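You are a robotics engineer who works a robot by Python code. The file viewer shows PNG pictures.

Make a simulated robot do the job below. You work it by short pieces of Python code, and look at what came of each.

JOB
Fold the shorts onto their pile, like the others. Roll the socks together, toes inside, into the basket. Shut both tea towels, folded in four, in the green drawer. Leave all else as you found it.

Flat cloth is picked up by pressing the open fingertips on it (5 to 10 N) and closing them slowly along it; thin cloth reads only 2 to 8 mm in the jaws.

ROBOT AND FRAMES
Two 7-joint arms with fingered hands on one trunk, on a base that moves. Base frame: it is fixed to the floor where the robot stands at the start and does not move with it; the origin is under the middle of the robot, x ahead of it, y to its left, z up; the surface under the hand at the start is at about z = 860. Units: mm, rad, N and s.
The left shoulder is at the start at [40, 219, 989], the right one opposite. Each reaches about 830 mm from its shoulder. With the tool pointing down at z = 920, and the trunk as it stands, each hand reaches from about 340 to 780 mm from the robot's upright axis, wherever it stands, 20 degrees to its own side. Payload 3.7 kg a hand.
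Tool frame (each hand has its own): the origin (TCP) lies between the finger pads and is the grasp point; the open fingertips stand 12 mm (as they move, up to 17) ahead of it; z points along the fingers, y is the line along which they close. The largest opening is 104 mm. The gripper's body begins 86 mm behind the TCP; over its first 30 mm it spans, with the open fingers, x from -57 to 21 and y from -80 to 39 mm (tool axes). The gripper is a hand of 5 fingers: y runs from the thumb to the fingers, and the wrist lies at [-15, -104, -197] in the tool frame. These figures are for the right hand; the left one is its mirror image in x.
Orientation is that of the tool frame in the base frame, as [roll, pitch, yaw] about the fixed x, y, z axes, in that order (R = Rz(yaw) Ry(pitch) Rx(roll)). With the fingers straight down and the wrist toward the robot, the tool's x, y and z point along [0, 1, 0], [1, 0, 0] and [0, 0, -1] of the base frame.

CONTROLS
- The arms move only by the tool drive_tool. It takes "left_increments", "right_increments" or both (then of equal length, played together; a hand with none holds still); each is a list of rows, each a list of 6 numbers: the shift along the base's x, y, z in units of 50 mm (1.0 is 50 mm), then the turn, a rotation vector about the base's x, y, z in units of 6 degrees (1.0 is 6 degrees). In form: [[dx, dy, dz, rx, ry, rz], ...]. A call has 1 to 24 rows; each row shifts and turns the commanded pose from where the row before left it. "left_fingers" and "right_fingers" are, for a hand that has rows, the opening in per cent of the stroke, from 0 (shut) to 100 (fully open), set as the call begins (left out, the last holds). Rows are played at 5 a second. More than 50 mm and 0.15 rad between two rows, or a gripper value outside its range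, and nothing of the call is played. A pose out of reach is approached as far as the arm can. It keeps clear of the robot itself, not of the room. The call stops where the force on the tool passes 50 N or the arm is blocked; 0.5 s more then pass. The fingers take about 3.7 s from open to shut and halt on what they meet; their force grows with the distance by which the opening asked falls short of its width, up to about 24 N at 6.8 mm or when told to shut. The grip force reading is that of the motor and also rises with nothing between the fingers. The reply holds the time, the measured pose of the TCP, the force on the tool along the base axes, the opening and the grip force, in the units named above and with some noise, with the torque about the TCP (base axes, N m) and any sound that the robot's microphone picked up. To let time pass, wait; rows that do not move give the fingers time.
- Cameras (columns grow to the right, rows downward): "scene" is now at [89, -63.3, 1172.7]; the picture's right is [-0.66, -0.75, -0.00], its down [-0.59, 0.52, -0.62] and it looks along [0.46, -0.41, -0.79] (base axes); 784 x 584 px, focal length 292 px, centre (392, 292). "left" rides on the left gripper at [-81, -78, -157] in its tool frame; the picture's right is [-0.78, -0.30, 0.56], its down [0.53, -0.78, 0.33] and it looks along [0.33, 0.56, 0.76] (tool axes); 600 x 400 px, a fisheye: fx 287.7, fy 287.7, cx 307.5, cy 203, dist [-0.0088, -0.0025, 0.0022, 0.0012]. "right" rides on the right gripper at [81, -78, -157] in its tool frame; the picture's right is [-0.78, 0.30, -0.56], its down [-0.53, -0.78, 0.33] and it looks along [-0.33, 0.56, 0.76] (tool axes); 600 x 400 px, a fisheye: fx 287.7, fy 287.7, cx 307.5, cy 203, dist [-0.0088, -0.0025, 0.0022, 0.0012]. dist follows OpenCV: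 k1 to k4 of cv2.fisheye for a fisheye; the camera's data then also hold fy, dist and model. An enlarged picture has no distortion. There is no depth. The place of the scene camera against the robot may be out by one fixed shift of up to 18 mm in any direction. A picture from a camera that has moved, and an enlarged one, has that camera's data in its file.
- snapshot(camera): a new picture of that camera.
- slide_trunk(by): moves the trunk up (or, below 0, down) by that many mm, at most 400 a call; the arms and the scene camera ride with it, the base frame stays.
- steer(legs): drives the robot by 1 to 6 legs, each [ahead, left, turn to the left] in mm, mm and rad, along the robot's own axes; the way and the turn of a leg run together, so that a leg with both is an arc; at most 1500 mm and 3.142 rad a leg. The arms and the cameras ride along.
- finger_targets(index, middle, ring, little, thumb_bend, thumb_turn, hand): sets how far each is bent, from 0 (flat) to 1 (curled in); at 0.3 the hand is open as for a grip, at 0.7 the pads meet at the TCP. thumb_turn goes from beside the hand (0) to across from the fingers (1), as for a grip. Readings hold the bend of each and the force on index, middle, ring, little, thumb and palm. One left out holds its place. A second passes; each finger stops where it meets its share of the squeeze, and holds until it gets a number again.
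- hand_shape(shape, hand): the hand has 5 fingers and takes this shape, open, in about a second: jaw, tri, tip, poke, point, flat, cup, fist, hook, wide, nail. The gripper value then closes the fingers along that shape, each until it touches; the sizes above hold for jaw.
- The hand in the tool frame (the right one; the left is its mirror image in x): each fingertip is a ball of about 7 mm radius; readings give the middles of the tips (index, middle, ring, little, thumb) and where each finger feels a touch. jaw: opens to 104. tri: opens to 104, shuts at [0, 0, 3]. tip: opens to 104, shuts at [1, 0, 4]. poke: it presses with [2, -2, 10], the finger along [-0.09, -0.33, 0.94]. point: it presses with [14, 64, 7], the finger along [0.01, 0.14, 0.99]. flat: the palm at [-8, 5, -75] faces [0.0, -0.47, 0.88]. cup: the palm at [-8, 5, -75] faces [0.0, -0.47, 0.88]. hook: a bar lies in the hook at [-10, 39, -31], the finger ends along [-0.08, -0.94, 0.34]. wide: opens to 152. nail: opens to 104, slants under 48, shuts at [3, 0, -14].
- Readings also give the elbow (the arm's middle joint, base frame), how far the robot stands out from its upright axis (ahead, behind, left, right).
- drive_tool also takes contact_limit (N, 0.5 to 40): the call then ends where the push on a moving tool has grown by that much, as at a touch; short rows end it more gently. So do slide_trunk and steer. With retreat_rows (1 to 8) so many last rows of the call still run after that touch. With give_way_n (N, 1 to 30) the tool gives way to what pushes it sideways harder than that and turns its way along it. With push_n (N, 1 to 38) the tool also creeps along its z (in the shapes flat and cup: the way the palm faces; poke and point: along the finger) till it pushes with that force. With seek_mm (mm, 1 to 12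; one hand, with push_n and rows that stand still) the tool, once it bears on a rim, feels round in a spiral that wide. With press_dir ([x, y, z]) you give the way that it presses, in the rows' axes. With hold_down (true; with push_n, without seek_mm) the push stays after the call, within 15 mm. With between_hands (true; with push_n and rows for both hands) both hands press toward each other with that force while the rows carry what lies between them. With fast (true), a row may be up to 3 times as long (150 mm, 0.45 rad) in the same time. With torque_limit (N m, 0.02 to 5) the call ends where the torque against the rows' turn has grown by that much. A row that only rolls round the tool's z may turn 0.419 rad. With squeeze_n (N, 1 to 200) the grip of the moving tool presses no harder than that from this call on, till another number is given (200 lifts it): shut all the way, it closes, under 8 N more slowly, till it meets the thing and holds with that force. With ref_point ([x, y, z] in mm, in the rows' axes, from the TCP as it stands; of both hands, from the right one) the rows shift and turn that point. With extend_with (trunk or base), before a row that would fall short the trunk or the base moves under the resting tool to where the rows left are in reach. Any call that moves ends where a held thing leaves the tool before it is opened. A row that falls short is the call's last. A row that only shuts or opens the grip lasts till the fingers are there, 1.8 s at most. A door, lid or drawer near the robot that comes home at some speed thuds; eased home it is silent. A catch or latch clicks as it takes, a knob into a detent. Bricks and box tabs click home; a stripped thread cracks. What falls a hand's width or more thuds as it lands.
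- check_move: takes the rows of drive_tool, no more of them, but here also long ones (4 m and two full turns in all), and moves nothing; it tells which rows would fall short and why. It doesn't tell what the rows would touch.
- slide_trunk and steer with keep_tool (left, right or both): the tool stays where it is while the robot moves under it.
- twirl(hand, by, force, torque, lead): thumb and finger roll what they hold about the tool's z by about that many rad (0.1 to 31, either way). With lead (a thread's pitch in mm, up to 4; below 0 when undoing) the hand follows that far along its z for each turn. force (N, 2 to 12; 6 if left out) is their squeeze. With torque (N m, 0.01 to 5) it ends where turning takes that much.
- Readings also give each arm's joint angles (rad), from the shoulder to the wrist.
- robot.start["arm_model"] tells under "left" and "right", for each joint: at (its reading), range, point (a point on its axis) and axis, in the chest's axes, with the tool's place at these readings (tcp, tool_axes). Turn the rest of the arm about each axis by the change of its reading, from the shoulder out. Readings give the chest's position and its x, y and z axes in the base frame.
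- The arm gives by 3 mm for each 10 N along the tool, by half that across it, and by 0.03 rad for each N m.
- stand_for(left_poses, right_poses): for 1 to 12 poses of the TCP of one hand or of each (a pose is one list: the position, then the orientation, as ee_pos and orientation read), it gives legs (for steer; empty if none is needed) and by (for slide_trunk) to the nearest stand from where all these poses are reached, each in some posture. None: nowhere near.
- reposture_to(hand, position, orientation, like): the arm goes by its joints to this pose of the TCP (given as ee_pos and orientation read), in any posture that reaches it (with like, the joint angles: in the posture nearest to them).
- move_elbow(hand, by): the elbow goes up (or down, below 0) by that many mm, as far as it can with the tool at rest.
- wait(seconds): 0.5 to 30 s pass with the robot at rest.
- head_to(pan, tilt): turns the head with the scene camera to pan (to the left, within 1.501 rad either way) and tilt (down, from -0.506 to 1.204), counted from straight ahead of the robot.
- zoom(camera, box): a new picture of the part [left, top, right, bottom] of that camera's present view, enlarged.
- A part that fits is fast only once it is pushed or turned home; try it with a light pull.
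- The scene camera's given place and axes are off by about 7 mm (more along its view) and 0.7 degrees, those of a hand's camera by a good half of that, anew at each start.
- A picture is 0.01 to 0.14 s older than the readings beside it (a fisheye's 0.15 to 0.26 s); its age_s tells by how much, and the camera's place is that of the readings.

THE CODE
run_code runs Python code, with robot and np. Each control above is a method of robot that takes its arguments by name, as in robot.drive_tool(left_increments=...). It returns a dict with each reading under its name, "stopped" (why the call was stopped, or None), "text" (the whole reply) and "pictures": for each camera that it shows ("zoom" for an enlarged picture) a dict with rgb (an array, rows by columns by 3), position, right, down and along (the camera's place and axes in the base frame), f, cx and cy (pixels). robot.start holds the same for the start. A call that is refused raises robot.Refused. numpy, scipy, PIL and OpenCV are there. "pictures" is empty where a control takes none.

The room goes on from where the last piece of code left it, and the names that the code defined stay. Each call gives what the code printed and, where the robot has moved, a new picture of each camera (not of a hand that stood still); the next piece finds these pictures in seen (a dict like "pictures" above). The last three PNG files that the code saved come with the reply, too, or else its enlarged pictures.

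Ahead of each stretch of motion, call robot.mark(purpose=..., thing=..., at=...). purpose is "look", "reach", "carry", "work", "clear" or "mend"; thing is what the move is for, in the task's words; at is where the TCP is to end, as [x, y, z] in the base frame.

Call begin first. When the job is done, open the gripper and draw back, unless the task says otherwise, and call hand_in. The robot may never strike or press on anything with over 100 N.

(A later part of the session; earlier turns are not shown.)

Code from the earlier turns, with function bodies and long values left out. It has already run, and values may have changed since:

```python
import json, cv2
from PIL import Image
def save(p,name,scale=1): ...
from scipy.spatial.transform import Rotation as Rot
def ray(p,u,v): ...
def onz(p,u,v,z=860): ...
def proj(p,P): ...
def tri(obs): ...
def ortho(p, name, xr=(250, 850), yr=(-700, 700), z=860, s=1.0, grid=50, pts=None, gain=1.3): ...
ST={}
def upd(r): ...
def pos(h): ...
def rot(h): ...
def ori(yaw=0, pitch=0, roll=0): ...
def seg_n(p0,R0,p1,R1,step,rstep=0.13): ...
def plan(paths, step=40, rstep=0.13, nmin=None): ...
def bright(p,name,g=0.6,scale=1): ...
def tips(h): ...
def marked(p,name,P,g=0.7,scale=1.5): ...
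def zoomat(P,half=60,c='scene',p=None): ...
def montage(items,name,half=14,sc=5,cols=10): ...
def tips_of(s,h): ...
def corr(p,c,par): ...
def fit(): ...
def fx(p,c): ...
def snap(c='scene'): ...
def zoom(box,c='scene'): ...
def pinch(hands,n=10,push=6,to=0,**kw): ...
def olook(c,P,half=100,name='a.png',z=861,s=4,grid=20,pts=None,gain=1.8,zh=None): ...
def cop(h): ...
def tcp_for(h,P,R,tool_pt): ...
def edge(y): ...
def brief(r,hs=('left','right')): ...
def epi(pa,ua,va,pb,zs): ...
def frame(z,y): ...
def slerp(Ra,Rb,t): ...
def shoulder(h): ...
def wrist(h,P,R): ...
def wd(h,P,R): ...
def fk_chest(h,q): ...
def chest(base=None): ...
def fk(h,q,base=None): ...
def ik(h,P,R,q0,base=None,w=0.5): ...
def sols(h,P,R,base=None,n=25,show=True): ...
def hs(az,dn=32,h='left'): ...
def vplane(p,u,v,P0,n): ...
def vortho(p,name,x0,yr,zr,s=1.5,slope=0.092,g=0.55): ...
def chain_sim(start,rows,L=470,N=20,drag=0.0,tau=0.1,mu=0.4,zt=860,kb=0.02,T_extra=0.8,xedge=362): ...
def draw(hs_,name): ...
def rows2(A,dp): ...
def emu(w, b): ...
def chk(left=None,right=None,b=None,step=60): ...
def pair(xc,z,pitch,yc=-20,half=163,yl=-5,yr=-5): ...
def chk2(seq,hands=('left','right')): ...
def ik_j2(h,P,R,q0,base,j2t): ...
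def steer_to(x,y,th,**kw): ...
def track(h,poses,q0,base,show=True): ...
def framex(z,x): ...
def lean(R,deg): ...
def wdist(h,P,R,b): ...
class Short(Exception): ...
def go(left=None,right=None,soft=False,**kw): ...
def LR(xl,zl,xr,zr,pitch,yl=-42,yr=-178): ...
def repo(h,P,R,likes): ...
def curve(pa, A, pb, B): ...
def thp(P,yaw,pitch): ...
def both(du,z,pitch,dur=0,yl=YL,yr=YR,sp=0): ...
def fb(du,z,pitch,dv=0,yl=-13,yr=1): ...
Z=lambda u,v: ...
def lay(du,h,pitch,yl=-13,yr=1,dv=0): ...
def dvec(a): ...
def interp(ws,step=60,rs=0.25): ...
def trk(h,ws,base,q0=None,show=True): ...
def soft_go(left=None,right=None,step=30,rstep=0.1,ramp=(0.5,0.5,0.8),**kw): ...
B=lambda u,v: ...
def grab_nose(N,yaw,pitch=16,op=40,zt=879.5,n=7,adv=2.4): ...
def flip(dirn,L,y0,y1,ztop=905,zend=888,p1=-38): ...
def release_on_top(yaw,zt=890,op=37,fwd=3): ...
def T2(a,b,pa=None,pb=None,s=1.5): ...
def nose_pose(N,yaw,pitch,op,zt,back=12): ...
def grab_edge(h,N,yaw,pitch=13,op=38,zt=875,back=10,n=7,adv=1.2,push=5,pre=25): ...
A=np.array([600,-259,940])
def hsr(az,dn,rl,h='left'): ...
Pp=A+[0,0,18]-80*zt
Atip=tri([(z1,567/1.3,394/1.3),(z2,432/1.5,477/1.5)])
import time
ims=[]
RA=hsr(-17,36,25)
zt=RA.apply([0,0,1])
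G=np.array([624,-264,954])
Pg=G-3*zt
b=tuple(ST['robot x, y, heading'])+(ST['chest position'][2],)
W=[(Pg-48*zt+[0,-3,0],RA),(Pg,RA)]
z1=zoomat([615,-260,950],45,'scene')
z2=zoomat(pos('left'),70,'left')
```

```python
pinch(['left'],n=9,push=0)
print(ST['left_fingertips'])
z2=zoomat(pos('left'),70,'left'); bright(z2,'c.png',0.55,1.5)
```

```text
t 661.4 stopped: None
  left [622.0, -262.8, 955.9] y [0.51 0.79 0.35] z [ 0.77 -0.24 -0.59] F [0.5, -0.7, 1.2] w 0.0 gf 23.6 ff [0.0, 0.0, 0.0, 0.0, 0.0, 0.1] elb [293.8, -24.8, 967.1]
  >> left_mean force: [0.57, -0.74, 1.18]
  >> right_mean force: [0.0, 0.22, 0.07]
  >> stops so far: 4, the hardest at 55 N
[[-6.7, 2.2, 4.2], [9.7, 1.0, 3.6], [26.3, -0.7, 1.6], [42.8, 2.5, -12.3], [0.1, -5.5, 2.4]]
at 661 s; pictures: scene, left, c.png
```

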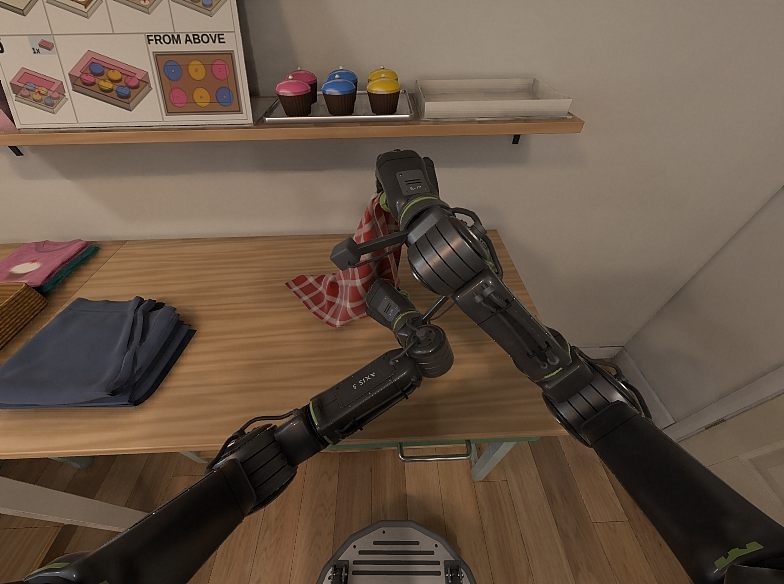

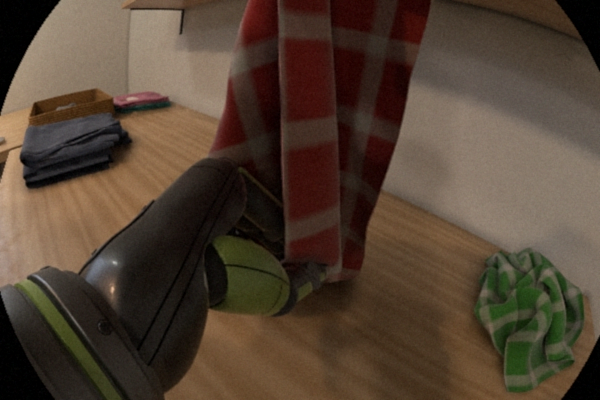

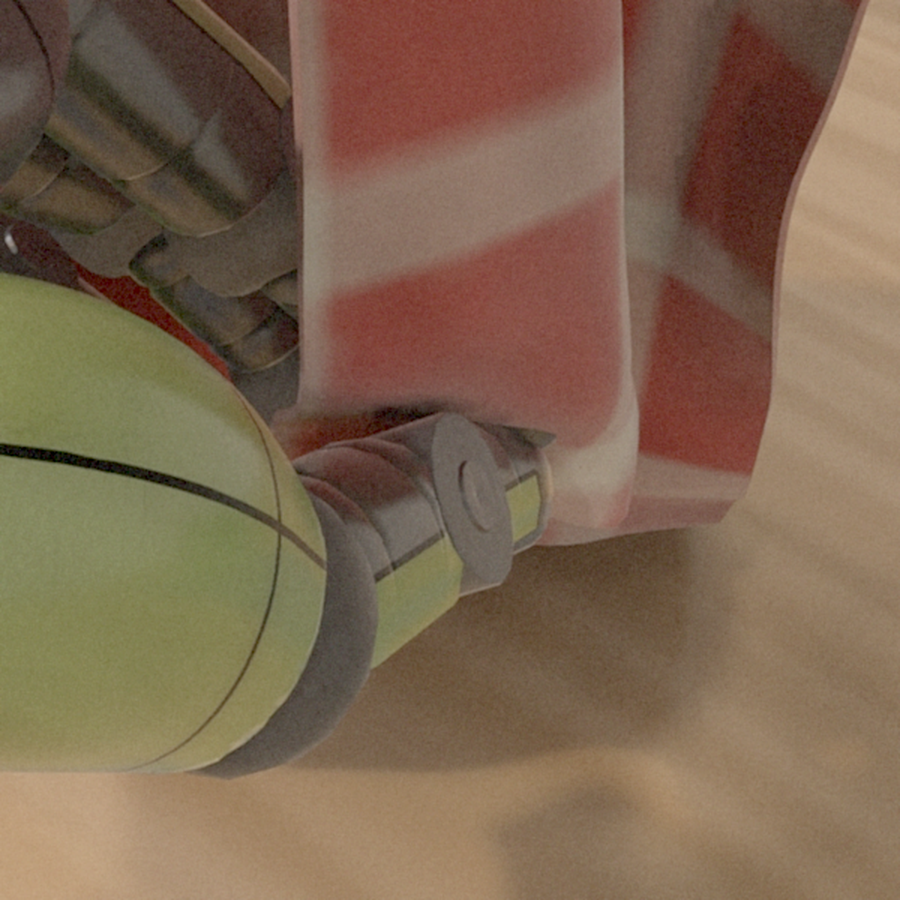

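```python
def mixR(R0,R1,t): return Rot.from_rotvec((R1*R0.inv()).as_rotvec()*t)*R0
RL=ori(-22,58); RR=ori(10,58)
WL=[((565,-205,1000),mixR(rot('left'),RL,0.4)),((545,-120,1110),mixR(rot('left'),RL,0.8)),((552,-78,1240),RL),((562,-72,1320),RL)]
WR=[((592,-268,1212),ori(9,54)),((570,-288,1255),ori(10,56)),((548,-298,1295),RR),((540,-300,1320),RR)]
print([round(np.linalg.norm(np.array(a[0])-c[0])) for a,c in zip(WL,WR)])
trk('left',[(pos('left'),rot('left'))]+WL,b); trk('right',[(pos('right'),rot('right'))]+WR,b)
c=go(left=WL,right=WR,step=28,rstep=0.12,check=True)
```

```text
[223, 223, 227, 229]
l [ 622. -263.  956.] [ 0.55 -0.08 -0.91  1.47 -0.87 -1.5   2.1 ] err 0 marg 0.32 elb [277. -37. 958.]
l [ 565 -205 1000] [ 0.3   0.17 -0.84  1.98 -0.97 -1.24  1.61] err 0 marg 0.44 elb [218.  52. 921.]
l [ 545 -120 1110] [ 0.31  0.55 -0.56  2.41 -0.41 -1.05  1.03] err 0 marg 0.1 elb [229. 168. 960.]
l [ 552  -78 1240] [ 0.75  0.89 -0.43  2.45  0.28 -1.08  0.88] err 0 marg 0.04 elb [ 293.  247. 1080.]
l [ 562  -72 1320] [ 1.19  0.99 -0.62  2.33  0.52 -1.13  0.95] err 0 marg 0.11 elb [ 319.  261. 1166.]
r [ 610. -243. 1190.] [ 0.99  0.27 -0.89  2.   -0.11 -1.23  0.88] err 0 marg 0.51 elb [ 304. -511. 1061.]
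r [ 592 -268 1212] [ 1.04  0.39 -0.89  2.1  -0.03 -1.23  0.92] err 0 marg 0.41 elb [ 297. -547. 1079.]
r [ 570 -288 1255] [ 1.15  0.5  -0.88  2.19  0.1  -1.27  0.96] err 0 marg 0.33 elb [ 296. -578. 1115.]
r [ 548 -298 1295] [ 1.3   0.58 -0.91  2.25  0.2  -1.32  1.04] err 0 marg 0.27 elb [ 294. -600. 1160.]
r [ 540 -300 1320] [ 1.47  0.63 -1.    2.24  0.29 -1.33  1.13] err 0 marg 0.27 elb [ 290. -614. 1205.]
n 18 every row is in reach
left fingertips at the last pose, as now bent (base frame): [[564.0, -79.0, 1319.0], [570.0, -63.0, 1318.0], [573.0, -47.0, 1319.0], [570.0, -28.0, 1327.0], [561.0, -71.0, 1314.0]]
right fingertips at the last pose, as now bent (base frame): [[546.0, -293.0, 1323.0], [547.0, -307.0, 1321.0], [544.0, -325.0, 1321.0], [538.0, -342.0, 1329.0], [539.0, -299.0, 1312.0]]
at 661 s; pictures: scene
```

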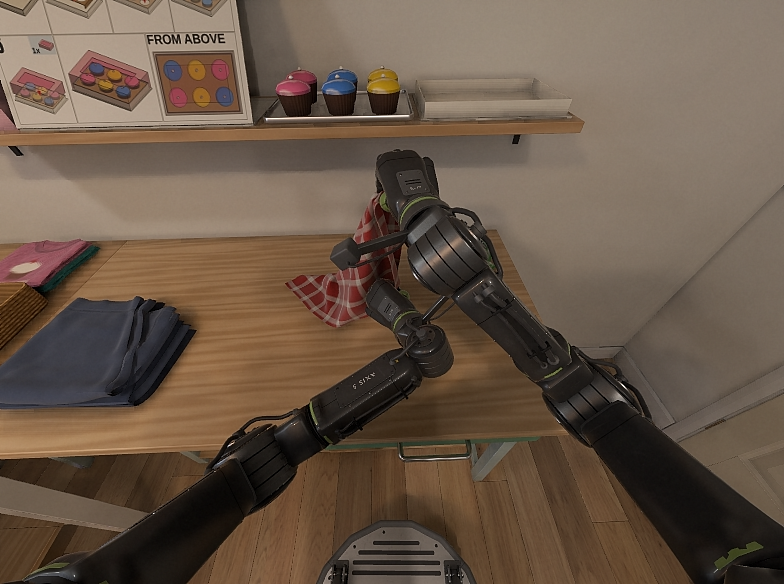

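```python
robot.mark(purpose='work',thing='red tea towel',at=[562,-72,1320])
go(left=WL,right=WR,step=[26,28,26,14],rstep=0.12)
ps=snap('scene'); bright(ps,'a.png',0.6,1.5)
pl=snap('left'); bright(pl,'b.png',0.55,1.5); pr=snap('right'); bright(pr,'c.png',0.55,1.5)
```

```text
t 667.0 stopped: None
  left [562.6, -71.5, 1318.7] y [ 0.49 -0.19  0.85] z [ 0.79 -0.32 -0.53] F [0.6, -0.8, 0.7] w 0.0 gf 23.9 ff [0.1, 0.0, 0.0, 0.0, 0.0, 0.1] elb [297.1, 279.1, 1201.9]
  right [539.8, -298.0, 1321.0] y [0.52 0.09 0.85] z [ 0.84  0.15 -0.53] F [0.0, 0.2, -0.1] w 0.0 gf 23.9 ff [0.0, 0.0, 0.0, 0.1, 0.0, 0.1] elb [320.0, -528.9, 1103.0]
  >> stops so far: 4, the hardest at 55 N
at 668 s; pictures: scene, right, left, a.png, b.png, c.png
```

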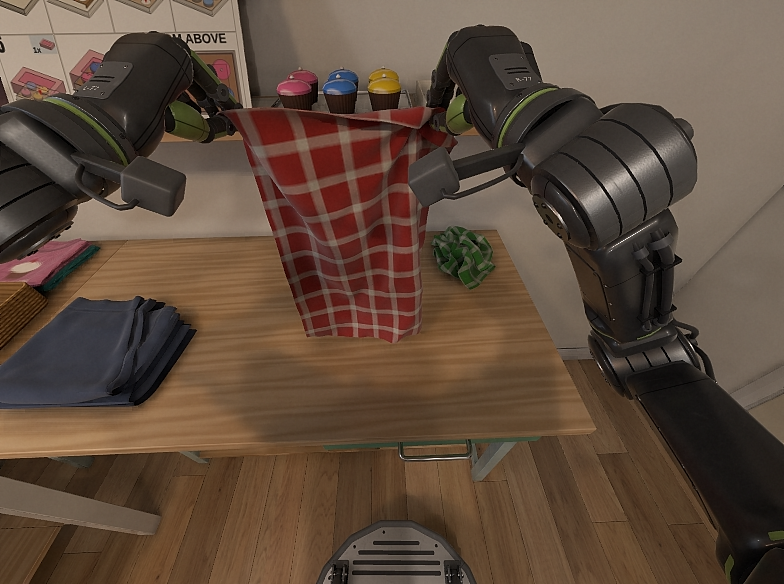

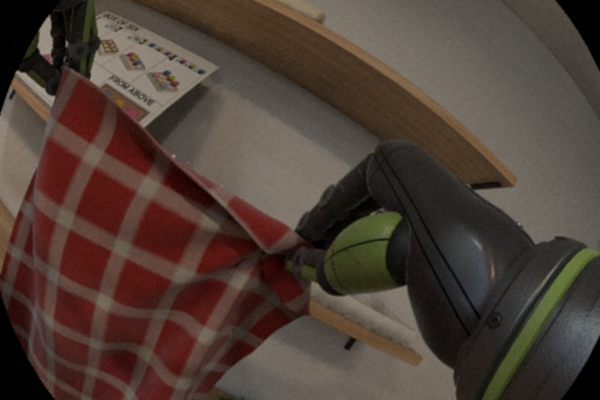

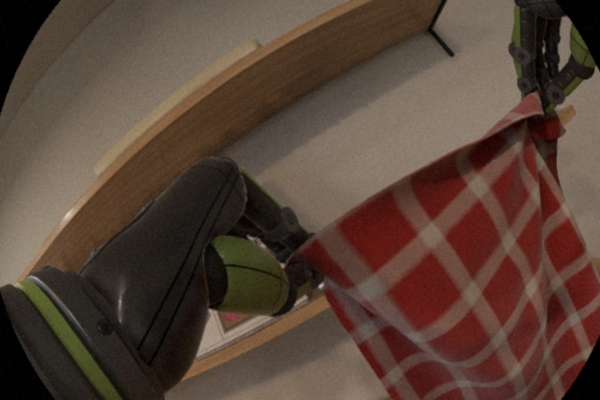

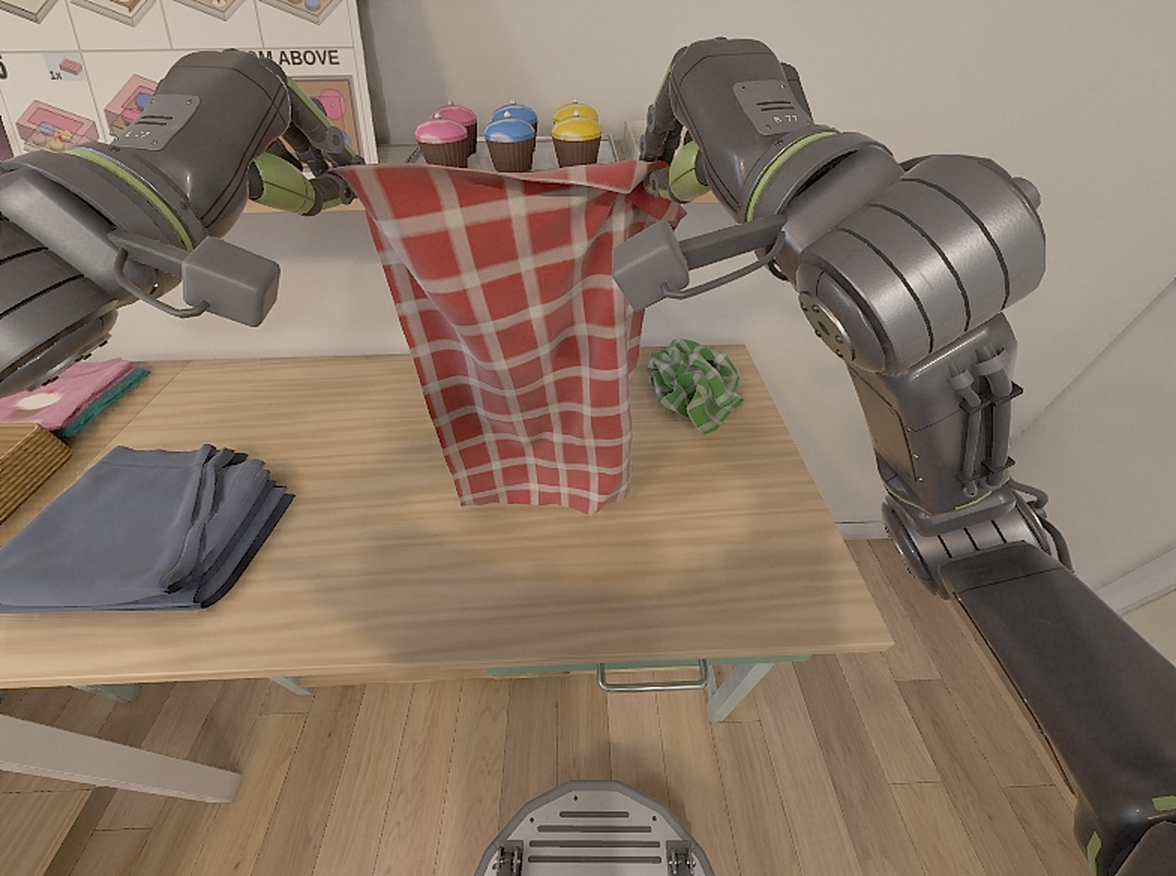

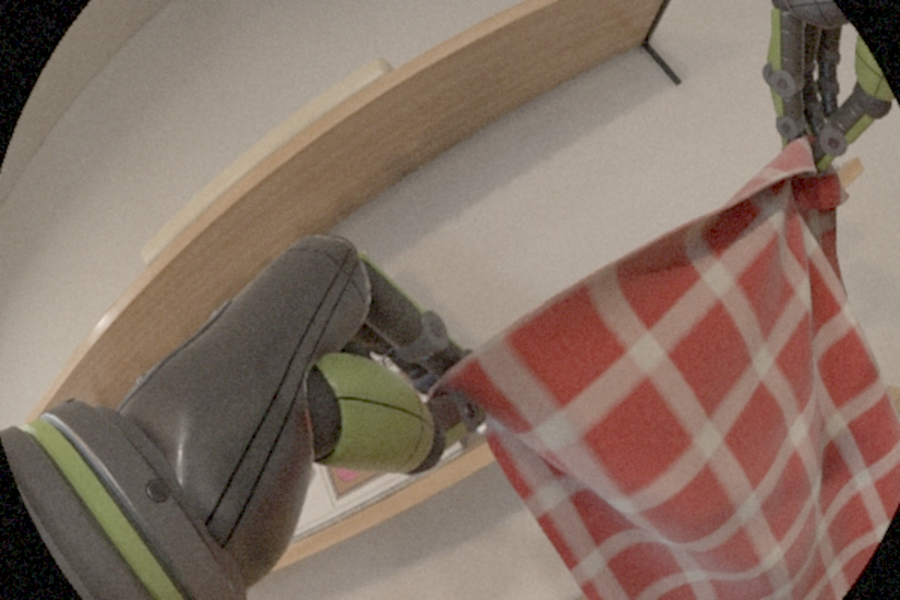

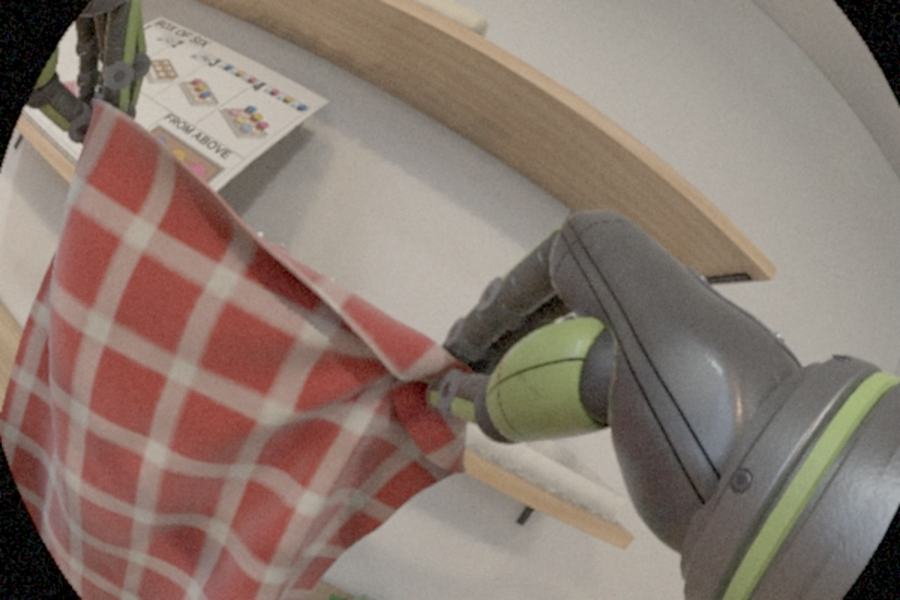

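```python
ps=snap('scene'); zb=zoomat([555,-190,890],85,'scene'); bright(zb,'a.png',0.6,1.3)
z3=zoomat(pos('right'),80,'right'); bright(z3,'b.png',0.5,1.3)
vortho(ps,'c.png',570,(-400,0),(820,1380),s=1.5)
```

```text
at 669 s; pictures: a.png, b.png, c.png
```

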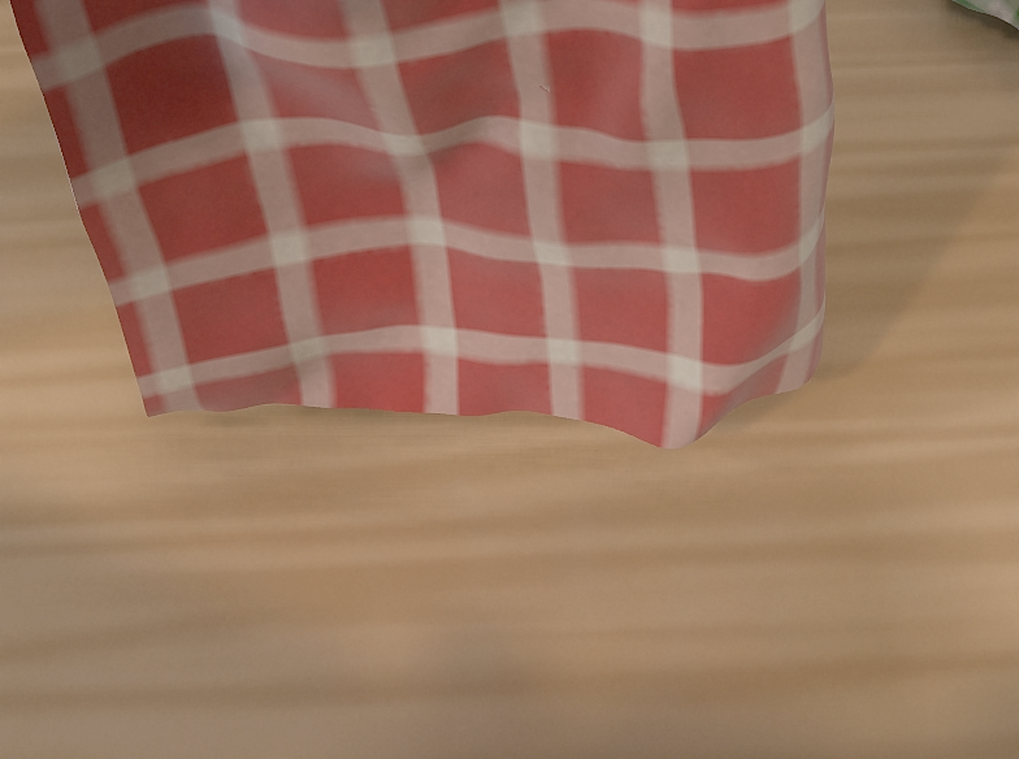

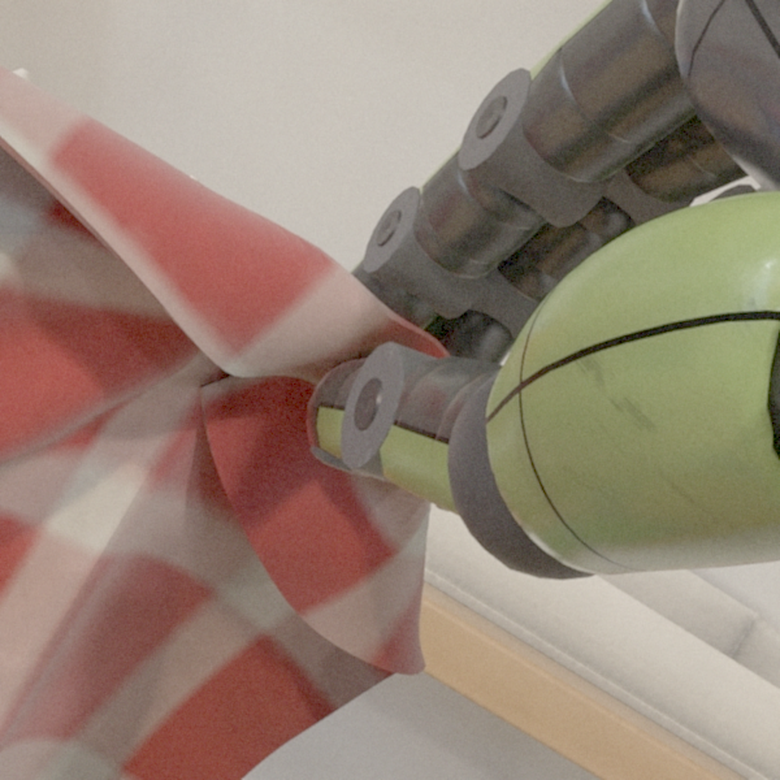

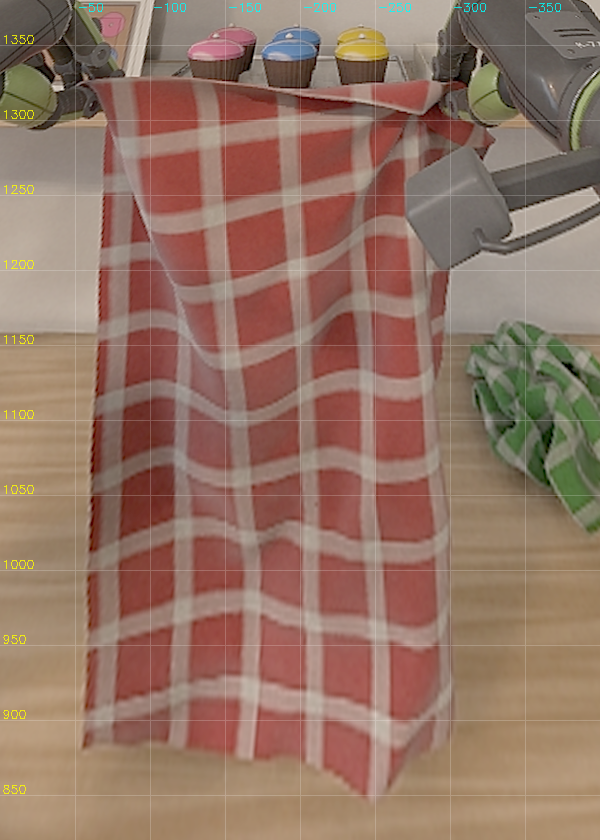

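```python
def chain_sim(rows,P0,L=440,n=22,mu=0.4,edge_x=345,T_after=0.8,drag=0.15,bend=0.02):
    # rows: list of (dx,dz) at 5 Hz; hand follows with two 0.08 s lags
    dt=0.002; l=L/n; X=np.array([[P0[0],P0[1]-l*i] for i in range(n+1)],float); V=np.zeros_like(X)
    way=np.vstack([P0,np.array(P0)+np.cumsum(rows,0)]); a=np.array(P0,float); h=a.copy(); out=[]; mx=0
    for k in range(int((len(rows)*0.2+T_after)/dt)):
        t=k*dt/0.2; i=min(int(t),len(rows)-1); aim=way[i]+(way[i+1]-way[i])*min(t-i,1)
        a+=(aim-a)*dt/0.08; h+=(a-h)*dt/0.08
        V[:,1]-=9810*dt; V*=1-drag*dt; Y=X+V*dt; Y[0]=h; pen=np.zeros(n+1)
        for it in range(25):
            for s in (0,1):
                d=Y[s+1::2]-Y[s:-1:2]; ln=np.linalg.norm(d,axis=1,keepdims=True); c=d*(ln-l)/ln/2
                Y[s:-1:2]+=c; Y[s+1::2]-=c; Y[0]=h
            m=(Y[:,1]<860)&(Y[:,0]>edge_x); p=np.where(m,860-Y[:,1],0); Y[:,1]+=p
            dx=Y[:,0]-X[:,0]; Y[:,0]-=np.where(m,np.clip(dx,-mu*p,mu*p),0)
        Y[1:-1]+=bend*0.05*(Y[2:]+Y[:-2]-2*Y[1:-1])
        V=(Y-X)/dt; X=Y
        mm=(X[:,1]>1200); mx=max(mx,X[mm,0].max() if mm.any() else 0)
        if k%50==0: out.append(X.copy())
    return out,mx
def draw(outs,name):
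    im=np.full((560,700*len(outs),3),255,np.uint8)
    for j,o in enumerate(outs):
        cv2.line(im,(j*700+345-200,1380-860),(j*700+700,1380-860),(0,0,0)); cv2.rectangle(im,(j*700+549,135),(j*700+699,160),(0,120,0))
        for i,X in enumerate(o): cv2.polylines(im,[np.c_[X[:,0]-200+j*700,1380-X[:,1]].astype(np.int32)],False,(255-int(255*i/len(o)),0,int(255*i/len(o))))
    Image.fromarray(im).save(name)
P0=(551,1320); outs=[]
for rows in ([(15,22),(30,3),(40,0),(35,-5),(10,-25),(-10,-40),(-25,-42),(-30,-38),(-33,-36),(-35,-35),(-35,-35),(-35,-35),(-35,-35),(-35,-35),(-35,-35),(-30,-30),(-20,-20)],
             [(10,22),(35,3),(45,0),(35,-15),(5,-45),(-10,-45),(-22,-42),(-30,-38),(-33,-36),(-35,-35),(-35,-35),(-35,-35),(-35,-35),(-33,-33),(-30,-30),(-22,-22),(-12,-12)]):
    o,mx=chain_sim(rows,P0); outs.append(o); print(np.sum(rows,0)+P0,mx,o[-1][-1],o[-1][::3].round().tolist())
draw(outs,'a.png')
```

```text
[323 899] 688.1290287995461 [741.66911863 860.        ] [[323.0, 899.0], [362.0, 860.0], [422.0, 860.0], [482.0, 860.0], [542.0, 860.0], [602.0, 860.0], [662.0, 860.0], [722.0, 860.0]]
[349 887] 688.4179570303753 [728.08645887 860.        ] [[349.0, 887.0], [388.0, 860.0], [448.0, 860.0], [508.0, 860.0], [568.0, 860.0], [628.0, 860.0], [688.0, 860.0], [748.0, 860.0]]
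at 669 s; pictures: a.png
```

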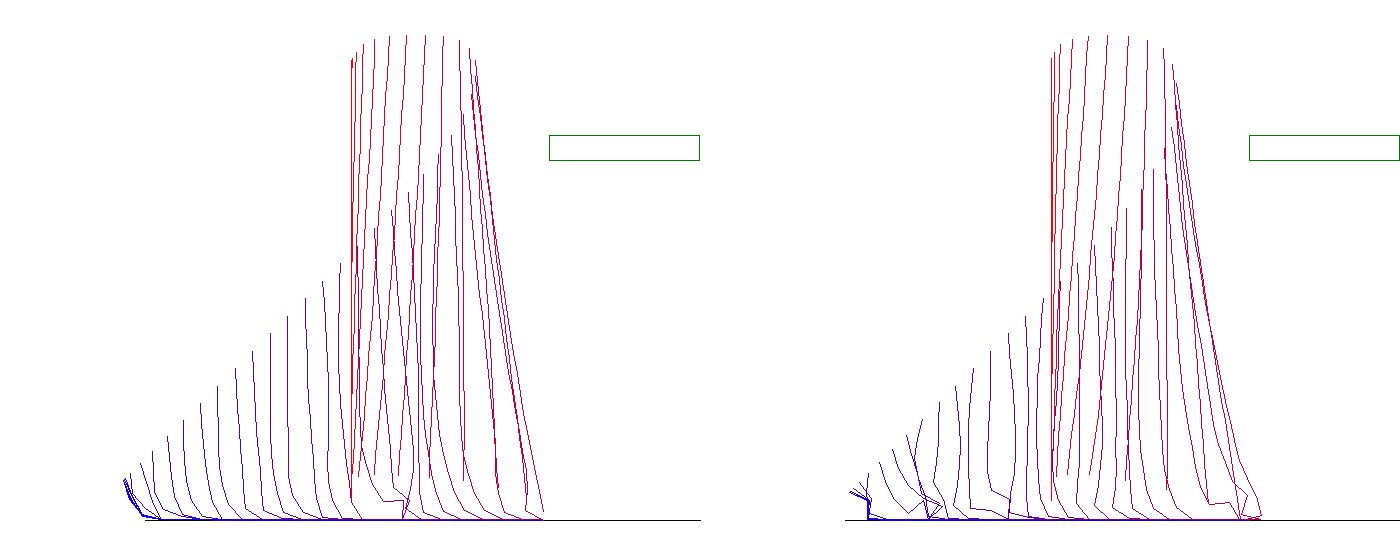

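```python
U=np.array([0.996,-0.092,0]); V_=np.array([0.092,0.996,0])
prof=[(15,22),(30,3),(40,0),(35,-5),(10,-25),(-14,-38),(-28,-39),(-34,-35),(-35,-34),(-35,-34),(-35,-34),(-35,-34),(-35,-34),(-35,-34),(-34,-33),(-30,-30),(-20,-22),(-10,-12)]
def path_from(prof,R1L,R1R,u=U,t0=4):
    S=np.cumsum(prof,0); n=len(prof); out={}
    for h,R1 in (('left',R1L),('right',R1R)):
        out[h]=[(pos(h)+u*s[0]+[0,0,s[1]],mixR(rot(h),R1,max(0,(i-t0)/(n-1-t0)))) for i,s in enumerate(S)]
    return out
PP=path_from(prof,ori(-32,42),ori(22,42))
b_=(-70,-135,-0.092,ST['chest position'][2])
for h in PP: trk(h,[(pos(h),rot(h))]+PP[h][2::3],b_)
o,mx=chain_sim(prof,P0); print(np.sum(prof,0)+P0,mx,o[-1][::3].round().tolist())
```

```text
l [ 563.  -72. 1319.] [ 1.41  0.73 -0.96  1.88  0.37 -0.89  0.98] err 0 marg 0.64 elb [ 254.  257. 1189.]
l [ 647.  -79. 1344.] [ 1.49  0.55 -0.97  1.46  0.47 -0.69  0.78] err 0 marg 0.84 elb [ 281.  208. 1208.]
l [ 678.  -82. 1276.] [ 1.36  0.51 -0.95  1.36  0.4  -0.56  0.75] err 0 marg 0.91 elb [ 283.  197. 1172.]
l [ 582.  -73. 1168.] [ 0.98  0.69 -0.83  1.84  0.21 -0.69  0.87] err 0 marg 0.67 elb [ 226.  250. 1089.]
l [ 477.  -64. 1066.] [ 0.54  0.8  -0.71  2.18 -0.02 -0.7   0.94] err 0 marg 0.34 elb [ 140.  286. 1028.]
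l [373. -54. 965.] [ 0.01  0.83 -0.61  2.32 -0.39 -0.57  1.05] err 0 marg 0.19 elb [ 30. 306. 996.]
l [314. -48. 901.] [-0.21  0.87 -0.64  2.3  -0.73 -0.48  1.28] err 0 marg 0.19 elb [ -18.  319. 1007.]
r [ 540. -298. 1321.] [ 1.18  0.49 -0.61  1.89  0.31 -1.04  0.66] err 0 marg 0.63 elb [ 205. -519. 1126.]
r [ 624. -306. 1346.] [ 1.39  0.45 -0.78  1.47  0.4  -0.79  0.66] err 0 marg 0.82 elb [ 227. -506. 1183.]
r [ 655. -309. 1278.] [ 1.32  0.46 -0.86  1.38  0.34 -0.62  0.72] err 0 marg 0.86 elb [ 222. -507. 1160.]
r [ 559. -300. 1170.] [ 0.97  0.64 -0.8   1.85  0.17 -0.73  0.86] err 0 marg 0.66 elb [ 157. -553. 1083.]
r [ 454. -290. 1068.] [ 0.54  0.76 -0.72  2.18 -0.04 -0.74  0.93] err 0 marg 0.33 elb [  66. -575. 1022.]
r [ 351. -281.  967.] [ 0.03  0.8  -0.64  2.33 -0.39 -0.6   1.03] err 0 marg 0.18 elb [ -47. -576.  992.]
r [ 291. -275.  903.] [-0.19  0.85 -0.68  2.31 -0.72 -0.5   1.25] err 0 marg 0.19 elb [ -96. -582. 1003.]
[301 902] 688.0786256077705 [[301.0, 902.0], [349.0, 867.0], [408.0, 860.0], [468.0, 860.0], [528.0, 860.0], [588.0, 860.0], [648.0, 860.0], [708.0, 860.0]]
at 669 s; pictures: none, as the robot has not moved
```

```python
robot.mark(purpose='work',thing='red tea towel',at=[314,-48,901])
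steer_to(-70,-135,-0.092,keep_tool='both')
print(pos('left'),pos('right'))
PP=path_from(prof,ori(-32,42),ori(22,42))
rows=plan(PP,step=4000,rstep=6)
c=robot.check_move(left_increments=rows['left'],right_increments=rows['right']); print(c['text'].split('\n')[0], len(rows['left']), max(np.linalg.norm(r_[:3]) for r_ in rows['left']))
assert 'every row is in reach' in c['text']
r=upd(robot.drive_tool(left_increments=rows['left'],right_increments=rows['right'])); brief(r)
ps=snap('scene'); z1=zoomat([520,-190,860],150,'scene')
ortho([ps,z1],'a.png',xr=(250,820),yr=(-450,60),z=860,s=1.8,grid=50,gain=1.6)
```

```text
base [-69.2, -133.8, -0.082] None
[ 564.   -73.9 1319.6] [ 541.  -300.  1321.2]
every row is in reach 18 0.9760303273976687
t 677.2 stopped: None
  left [315.7, -50.2, 901.8] y [ 0.63 -0.39  0.67] z [ 0.57 -0.36 -0.74] F [0.3, -0.3, 1.0] w 0.0 gf 23.9 ff [0.0, 0.0, 0.0, 0.0, 0.0, 0.0] elb [18.8, 333.1, 1032.1]
  right [291.6, -276.5, 903.2] y [0.69 0.27 0.67] z [ 0.62  0.25 -0.74] F [-0.3, 0.2, 0.2] w 0.0 gf 23.7 ff [0.1, 0.0, 0.0, 0.1, 0.0, 0.0] elb [-146.0, -525.1, 964.0]
  >> stops so far: 4, the hardest at 55 N
at 677 s; pictures: scene, right, left, a.png
```

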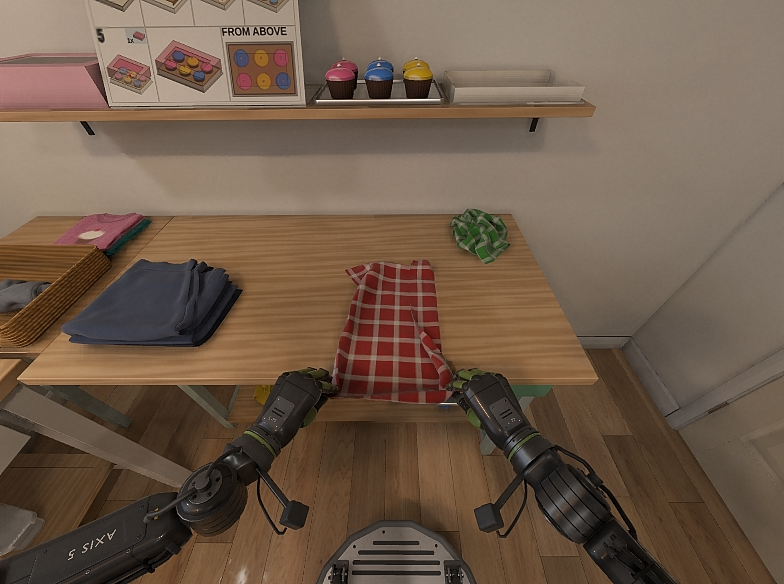

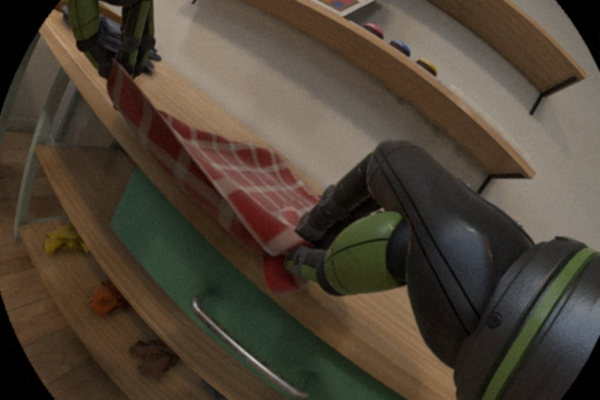

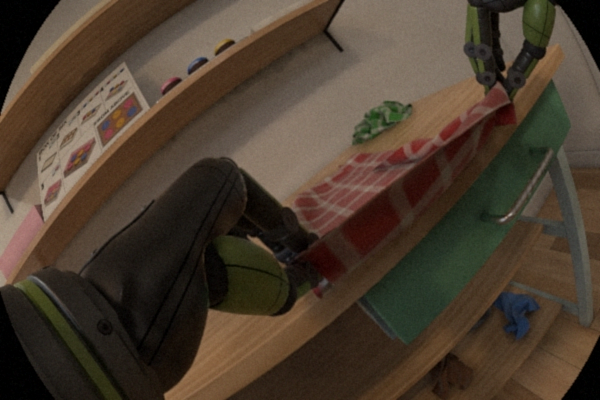

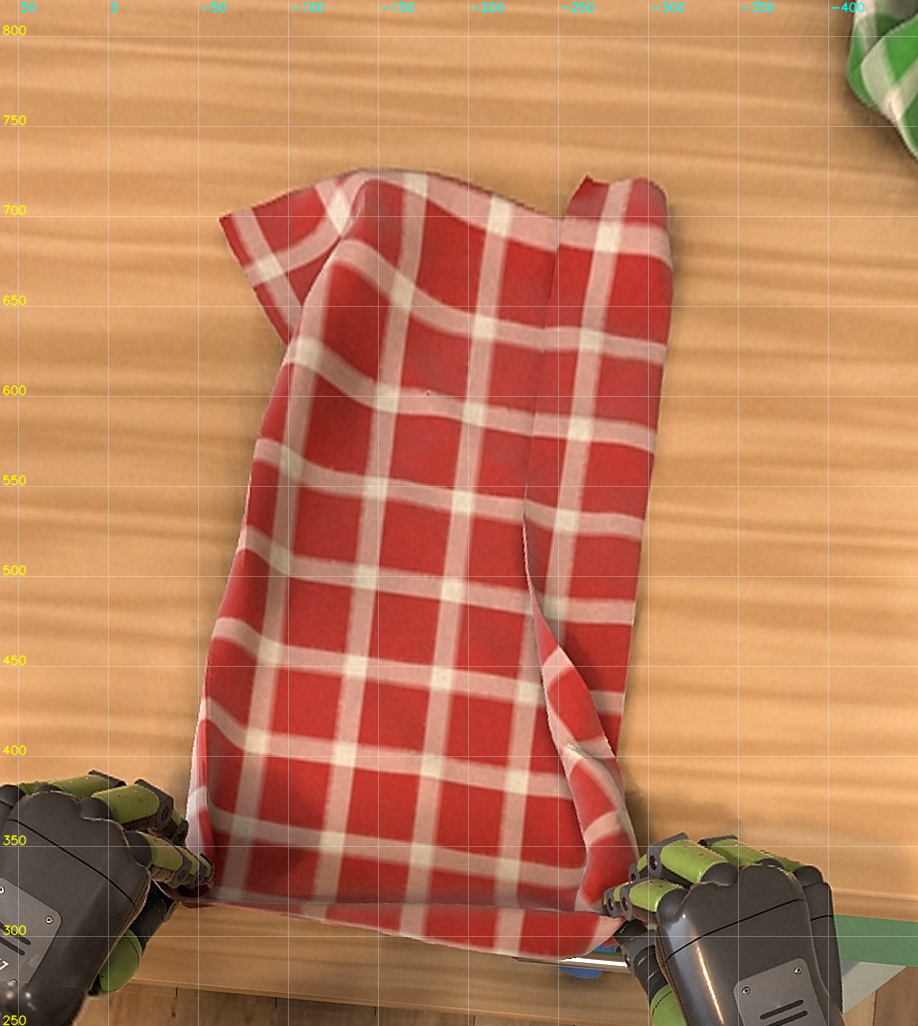

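```python
za=zoomat([590,-110,870],62,'scene'); bright(za,'a.png',0.65,1.2)
zb=zoomat([430,-190,870],80,'scene'); bright(zb,'b.png',0.65,1.2)
z3=zoomat([480,-140,870],95,'right'); bright(z3,'c.png',0.55,1.5)
```

```text
at 677 s; pictures: a.png, b.png, c.png
```

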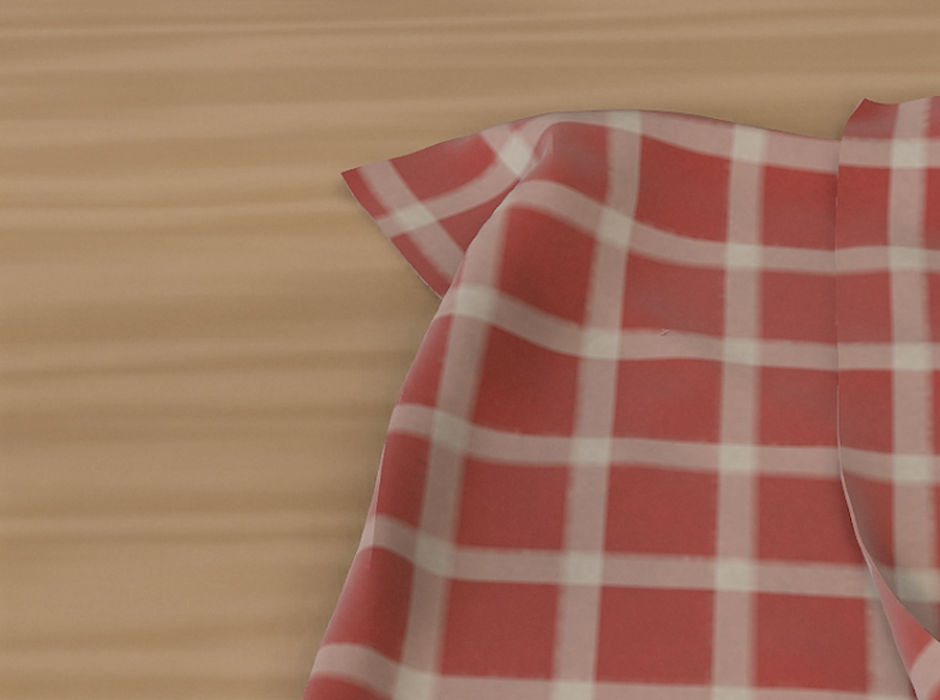

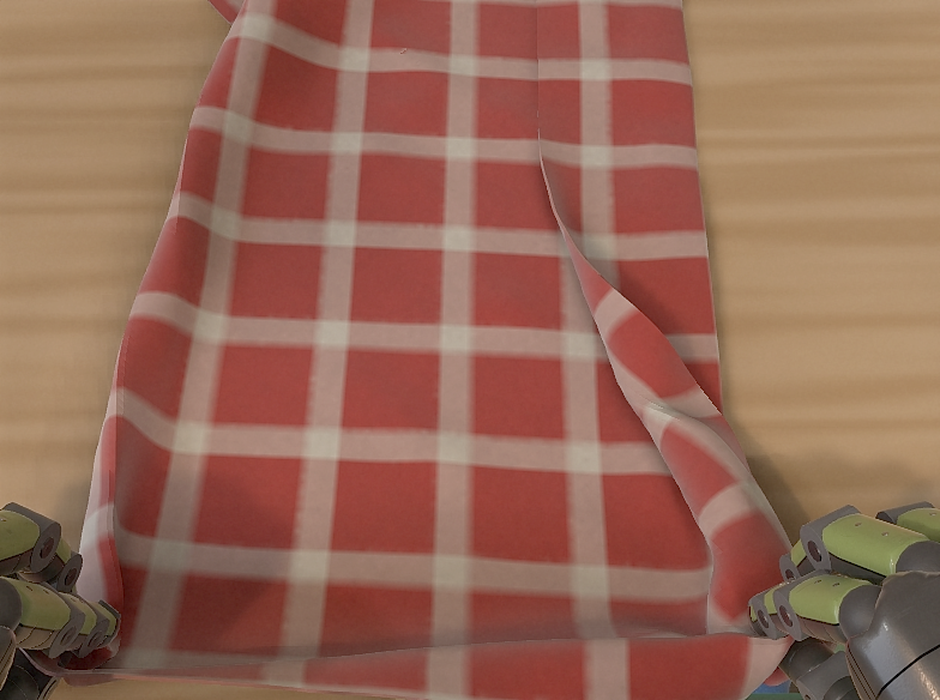

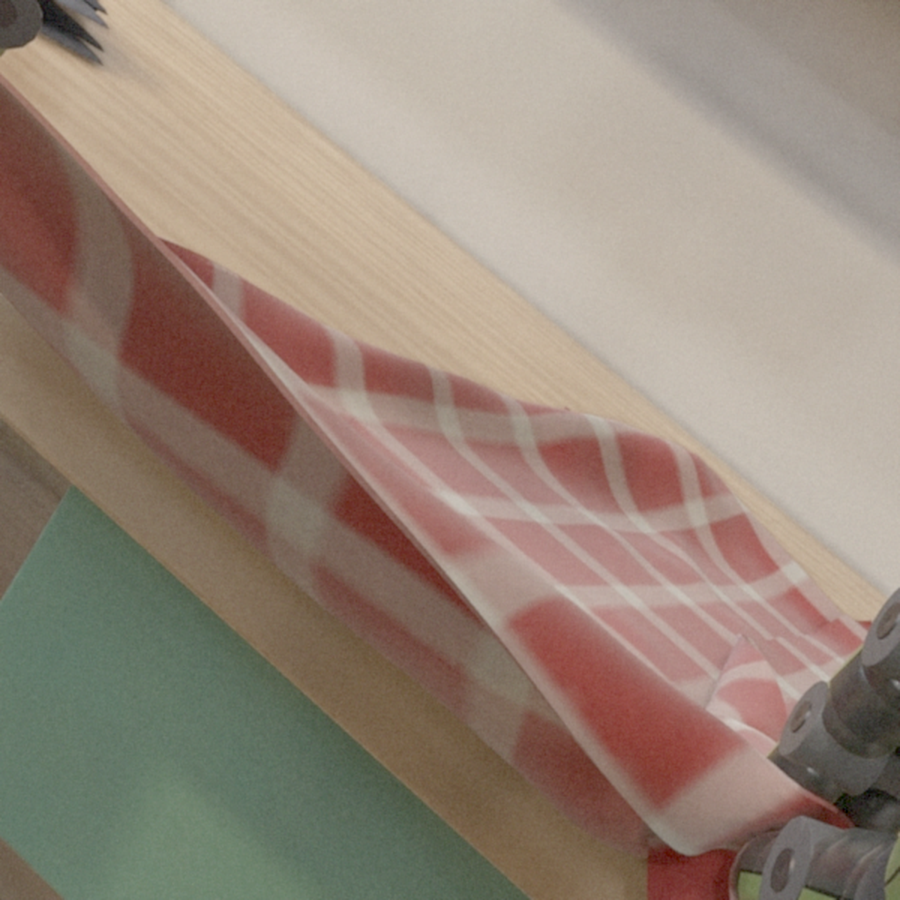

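```python
b=tuple(ST['robot x, y, heading'])+(ST['chest position'][2],)
RB=hsr(12,36,25,'right'); print(RB.as_matrix().T.round(2))
WR=[((380,-285,935),mixR(rot('right'),RB,0.35)),((445,-245,950),mixR(rot('right'),RB,0.75)),((480,-205,965),RB)]
WL=[((400,-80,1020),ori(-28,46)),((460,-135,1138),ori(-22,50)),((490,-180,1188),ori(-18,52))]
print([round(np.linalg.norm(np.array(a[0])-c[0])) for a,c in zip(WL,WR)])
trk('left',[(pos('left'),rot('left'))]+WL,b); trk('right',[(pos('right'),rot('right'))]+WR,b)
c=go(left=WL,right=WR,step=28,rstep=0.12,check=True)
```

```text
[[ 0.43  0.52  0.73]
 [ 0.43 -0.83  0.34]
 [ 0.79  0.17 -0.59]]
[223, 218, 225]
l [316. -50. 902.] [-0.03  0.96 -0.86  2.3  -0.84 -0.58  1.46] err 0 marg 0.21 elb [  16.  334. 1023.]
l [ 400  -80 1020] [ 0.39  0.82 -0.82  2.36 -0.24 -0.83  1.05] err 0 marg 0.15 elb [ 105.  296. 1011.]
l [ 460 -135 1138] [ 0.77  0.47 -0.81  2.24 -0.07 -1.18  0.85] err 0 marg 0.17 elb [ 210.  197. 1019.]
l [ 490 -180 1188] [ 1.    0.31 -0.92  2.06 -0.12 -1.3   0.92] err 0 marg 0.35 elb [ 260.  144. 1062.]
r [ 292. -276.  903.] [-0.38  0.66 -0.41  2.31 -0.35 -0.36  0.75] err 0 marg 0.2 elb [-140. -534.  974.]
r [ 380 -285  935] [-0.13  0.44 -0.45  2.2  -0.49 -0.62  1.1 ] err 0 marg 0.25 elb [ -77. -478.  927.]
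r [ 445 -245  950] [ 0.17  0.2  -0.69  1.99 -0.81 -1.07  1.64] err 0 marg 0.37 elb [  16. -410.  912.]
r [ 480 -205  965] [ 0.37  0.01 -0.8   1.77 -0.87 -1.37  1.9 ] err 0 marg 0.41 elb [  80. -353.  927.]
n 15 every row is in reach
left fingertips at the last pose, as now bent (base frame): [[491.0, -188.0, 1187.0], [498.0, -173.0, 1187.0], [499.0, -155.0, 1188.0], [495.0, -137.0, 1197.0], [489.0, -178.0, 1184.0]]
right fingertips at the last pose, as now bent (base frame): [[488.0, -207.0, 967.0], [481.0, -213.0, 956.0], [468.0, -219.0, 945.0], [452.0, -231.0, 941.0], [479.0, -198.0, 960.0]]
at 677 s; pictures: scene
```

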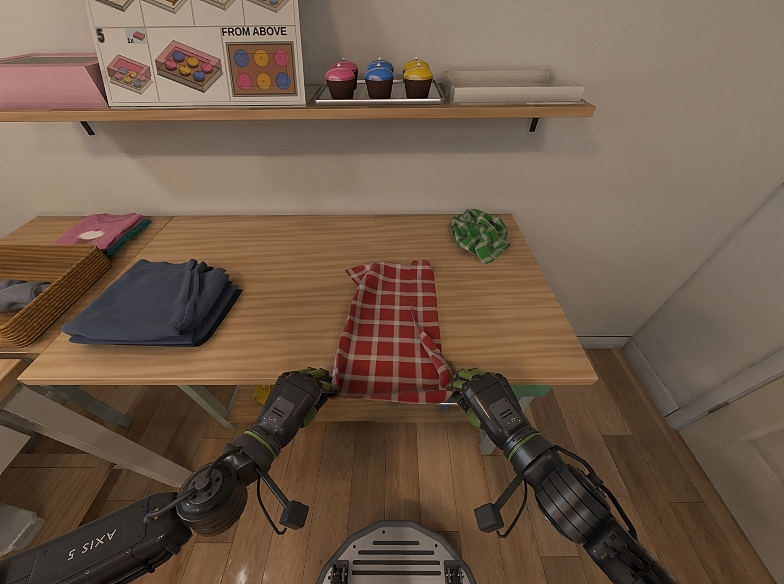

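```python
robot.mark(purpose='mend',thing='red tea towel',at=[405,-205,965])
WR=[((335,-285,930),mixR(rot('right'),RB,0.35)),((380,-250,950),mixR(rot('right'),RB,0.75)),((402,-208,965),RB)]
WL=[((370,-85,1018),ori(-32,42)),((405,-150,1140),ori(-30,46)),((420,-188,1188),ori(-28,48))]
print([round(np.linalg.norm(np.array(a[0])-c[0])) for a,c in zip(WL,WR)])
trk('left',[(pos('left'),rot('left'))]+WL,b); trk('right',[(pos('right'),rot('right'))]+WR,b)
go(left=WL,right=WR,step=24,rstep=0.11)
ps=snap('scene'); z1=zoomat([420,-200,1000],100,'scene'); bright(z1,'a.png',0.65,1.3)
z3=zoomat(pos('right'),100,'right'); bright(z3,'b.png',0.5,1.4)
```

```text
[221, 216, 225]
l [316. -50. 902.] [-0.03  0.96 -0.86  2.3  -0.84 -0.58  1.46] err 0 marg 0.21 elb [  16.  334. 1023.]
l [ 370  -85 1018] [ 0.42  0.88 -0.86  2.44 -0.12 -0.87  1.01] err 0 marg 0.07 elb [ 107.  308. 1026.]
l [ 405 -150 1140] [ 0.87  0.56 -0.9   2.38  0.1  -1.25  0.91] err 0 marg 0.07 elb [ 220.  220. 1047.]
l [ 420 -188 1188] [ 1.14  0.45 -1.04  2.27  0.12 -1.36  1.04] err 0 marg 0.18 elb [ 268.  184. 1104.]
r [ 292. -276.  903.] [-0.38  0.66 -0.41  2.31 -0.35 -0.36  0.75] err 0 marg 0.2 elb [-140. -534.  974.]
r [ 335 -285  930] [-0.28  0.47 -0.45  2.3  -0.63 -0.6   1.19] err 0 marg 0.21 elb [-122. -484.  938.]
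r [ 380 -250  950] [-0.03  0.23 -0.7   2.18 -0.91 -1.08  1.62] err 0 marg 0.24 elb [ -47. -415.  906.]
r [ 402 -208  965] [ 0.13  0.01 -0.82  2.02 -1.02 -1.39  1.82] err 0 marg 0.41 elb [   7. -348.  905.]
t 683.1 stopped: None
  left [420.1, -187.6, 1187.4] y [ 0.59 -0.31  0.74] z [ 0.66 -0.35 -0.67] F [0.6, -0.6, 0.5] w 0.0 gf 23.9 ff [0.1, 0.0, 0.1, 0.0, 0.0, 0.1] elb [263.0, 171.0, 1084.0]
  right [402.6, -207.8, 964.7] y [ 0.44 -0.83  0.35] z [ 0.79  0.17 -0.59] F [0.0, 0.5, 0.4] w 0.0 gf 23.9 ff [0.1, 0.0, 0.0, 0.1, 0.0, 0.0] elb [52.0, -393.1, 917.8]
  >> stops so far: 4, the hardest at 55 N
at 684 s; pictures: scene, right, left, a.png, b.png
```

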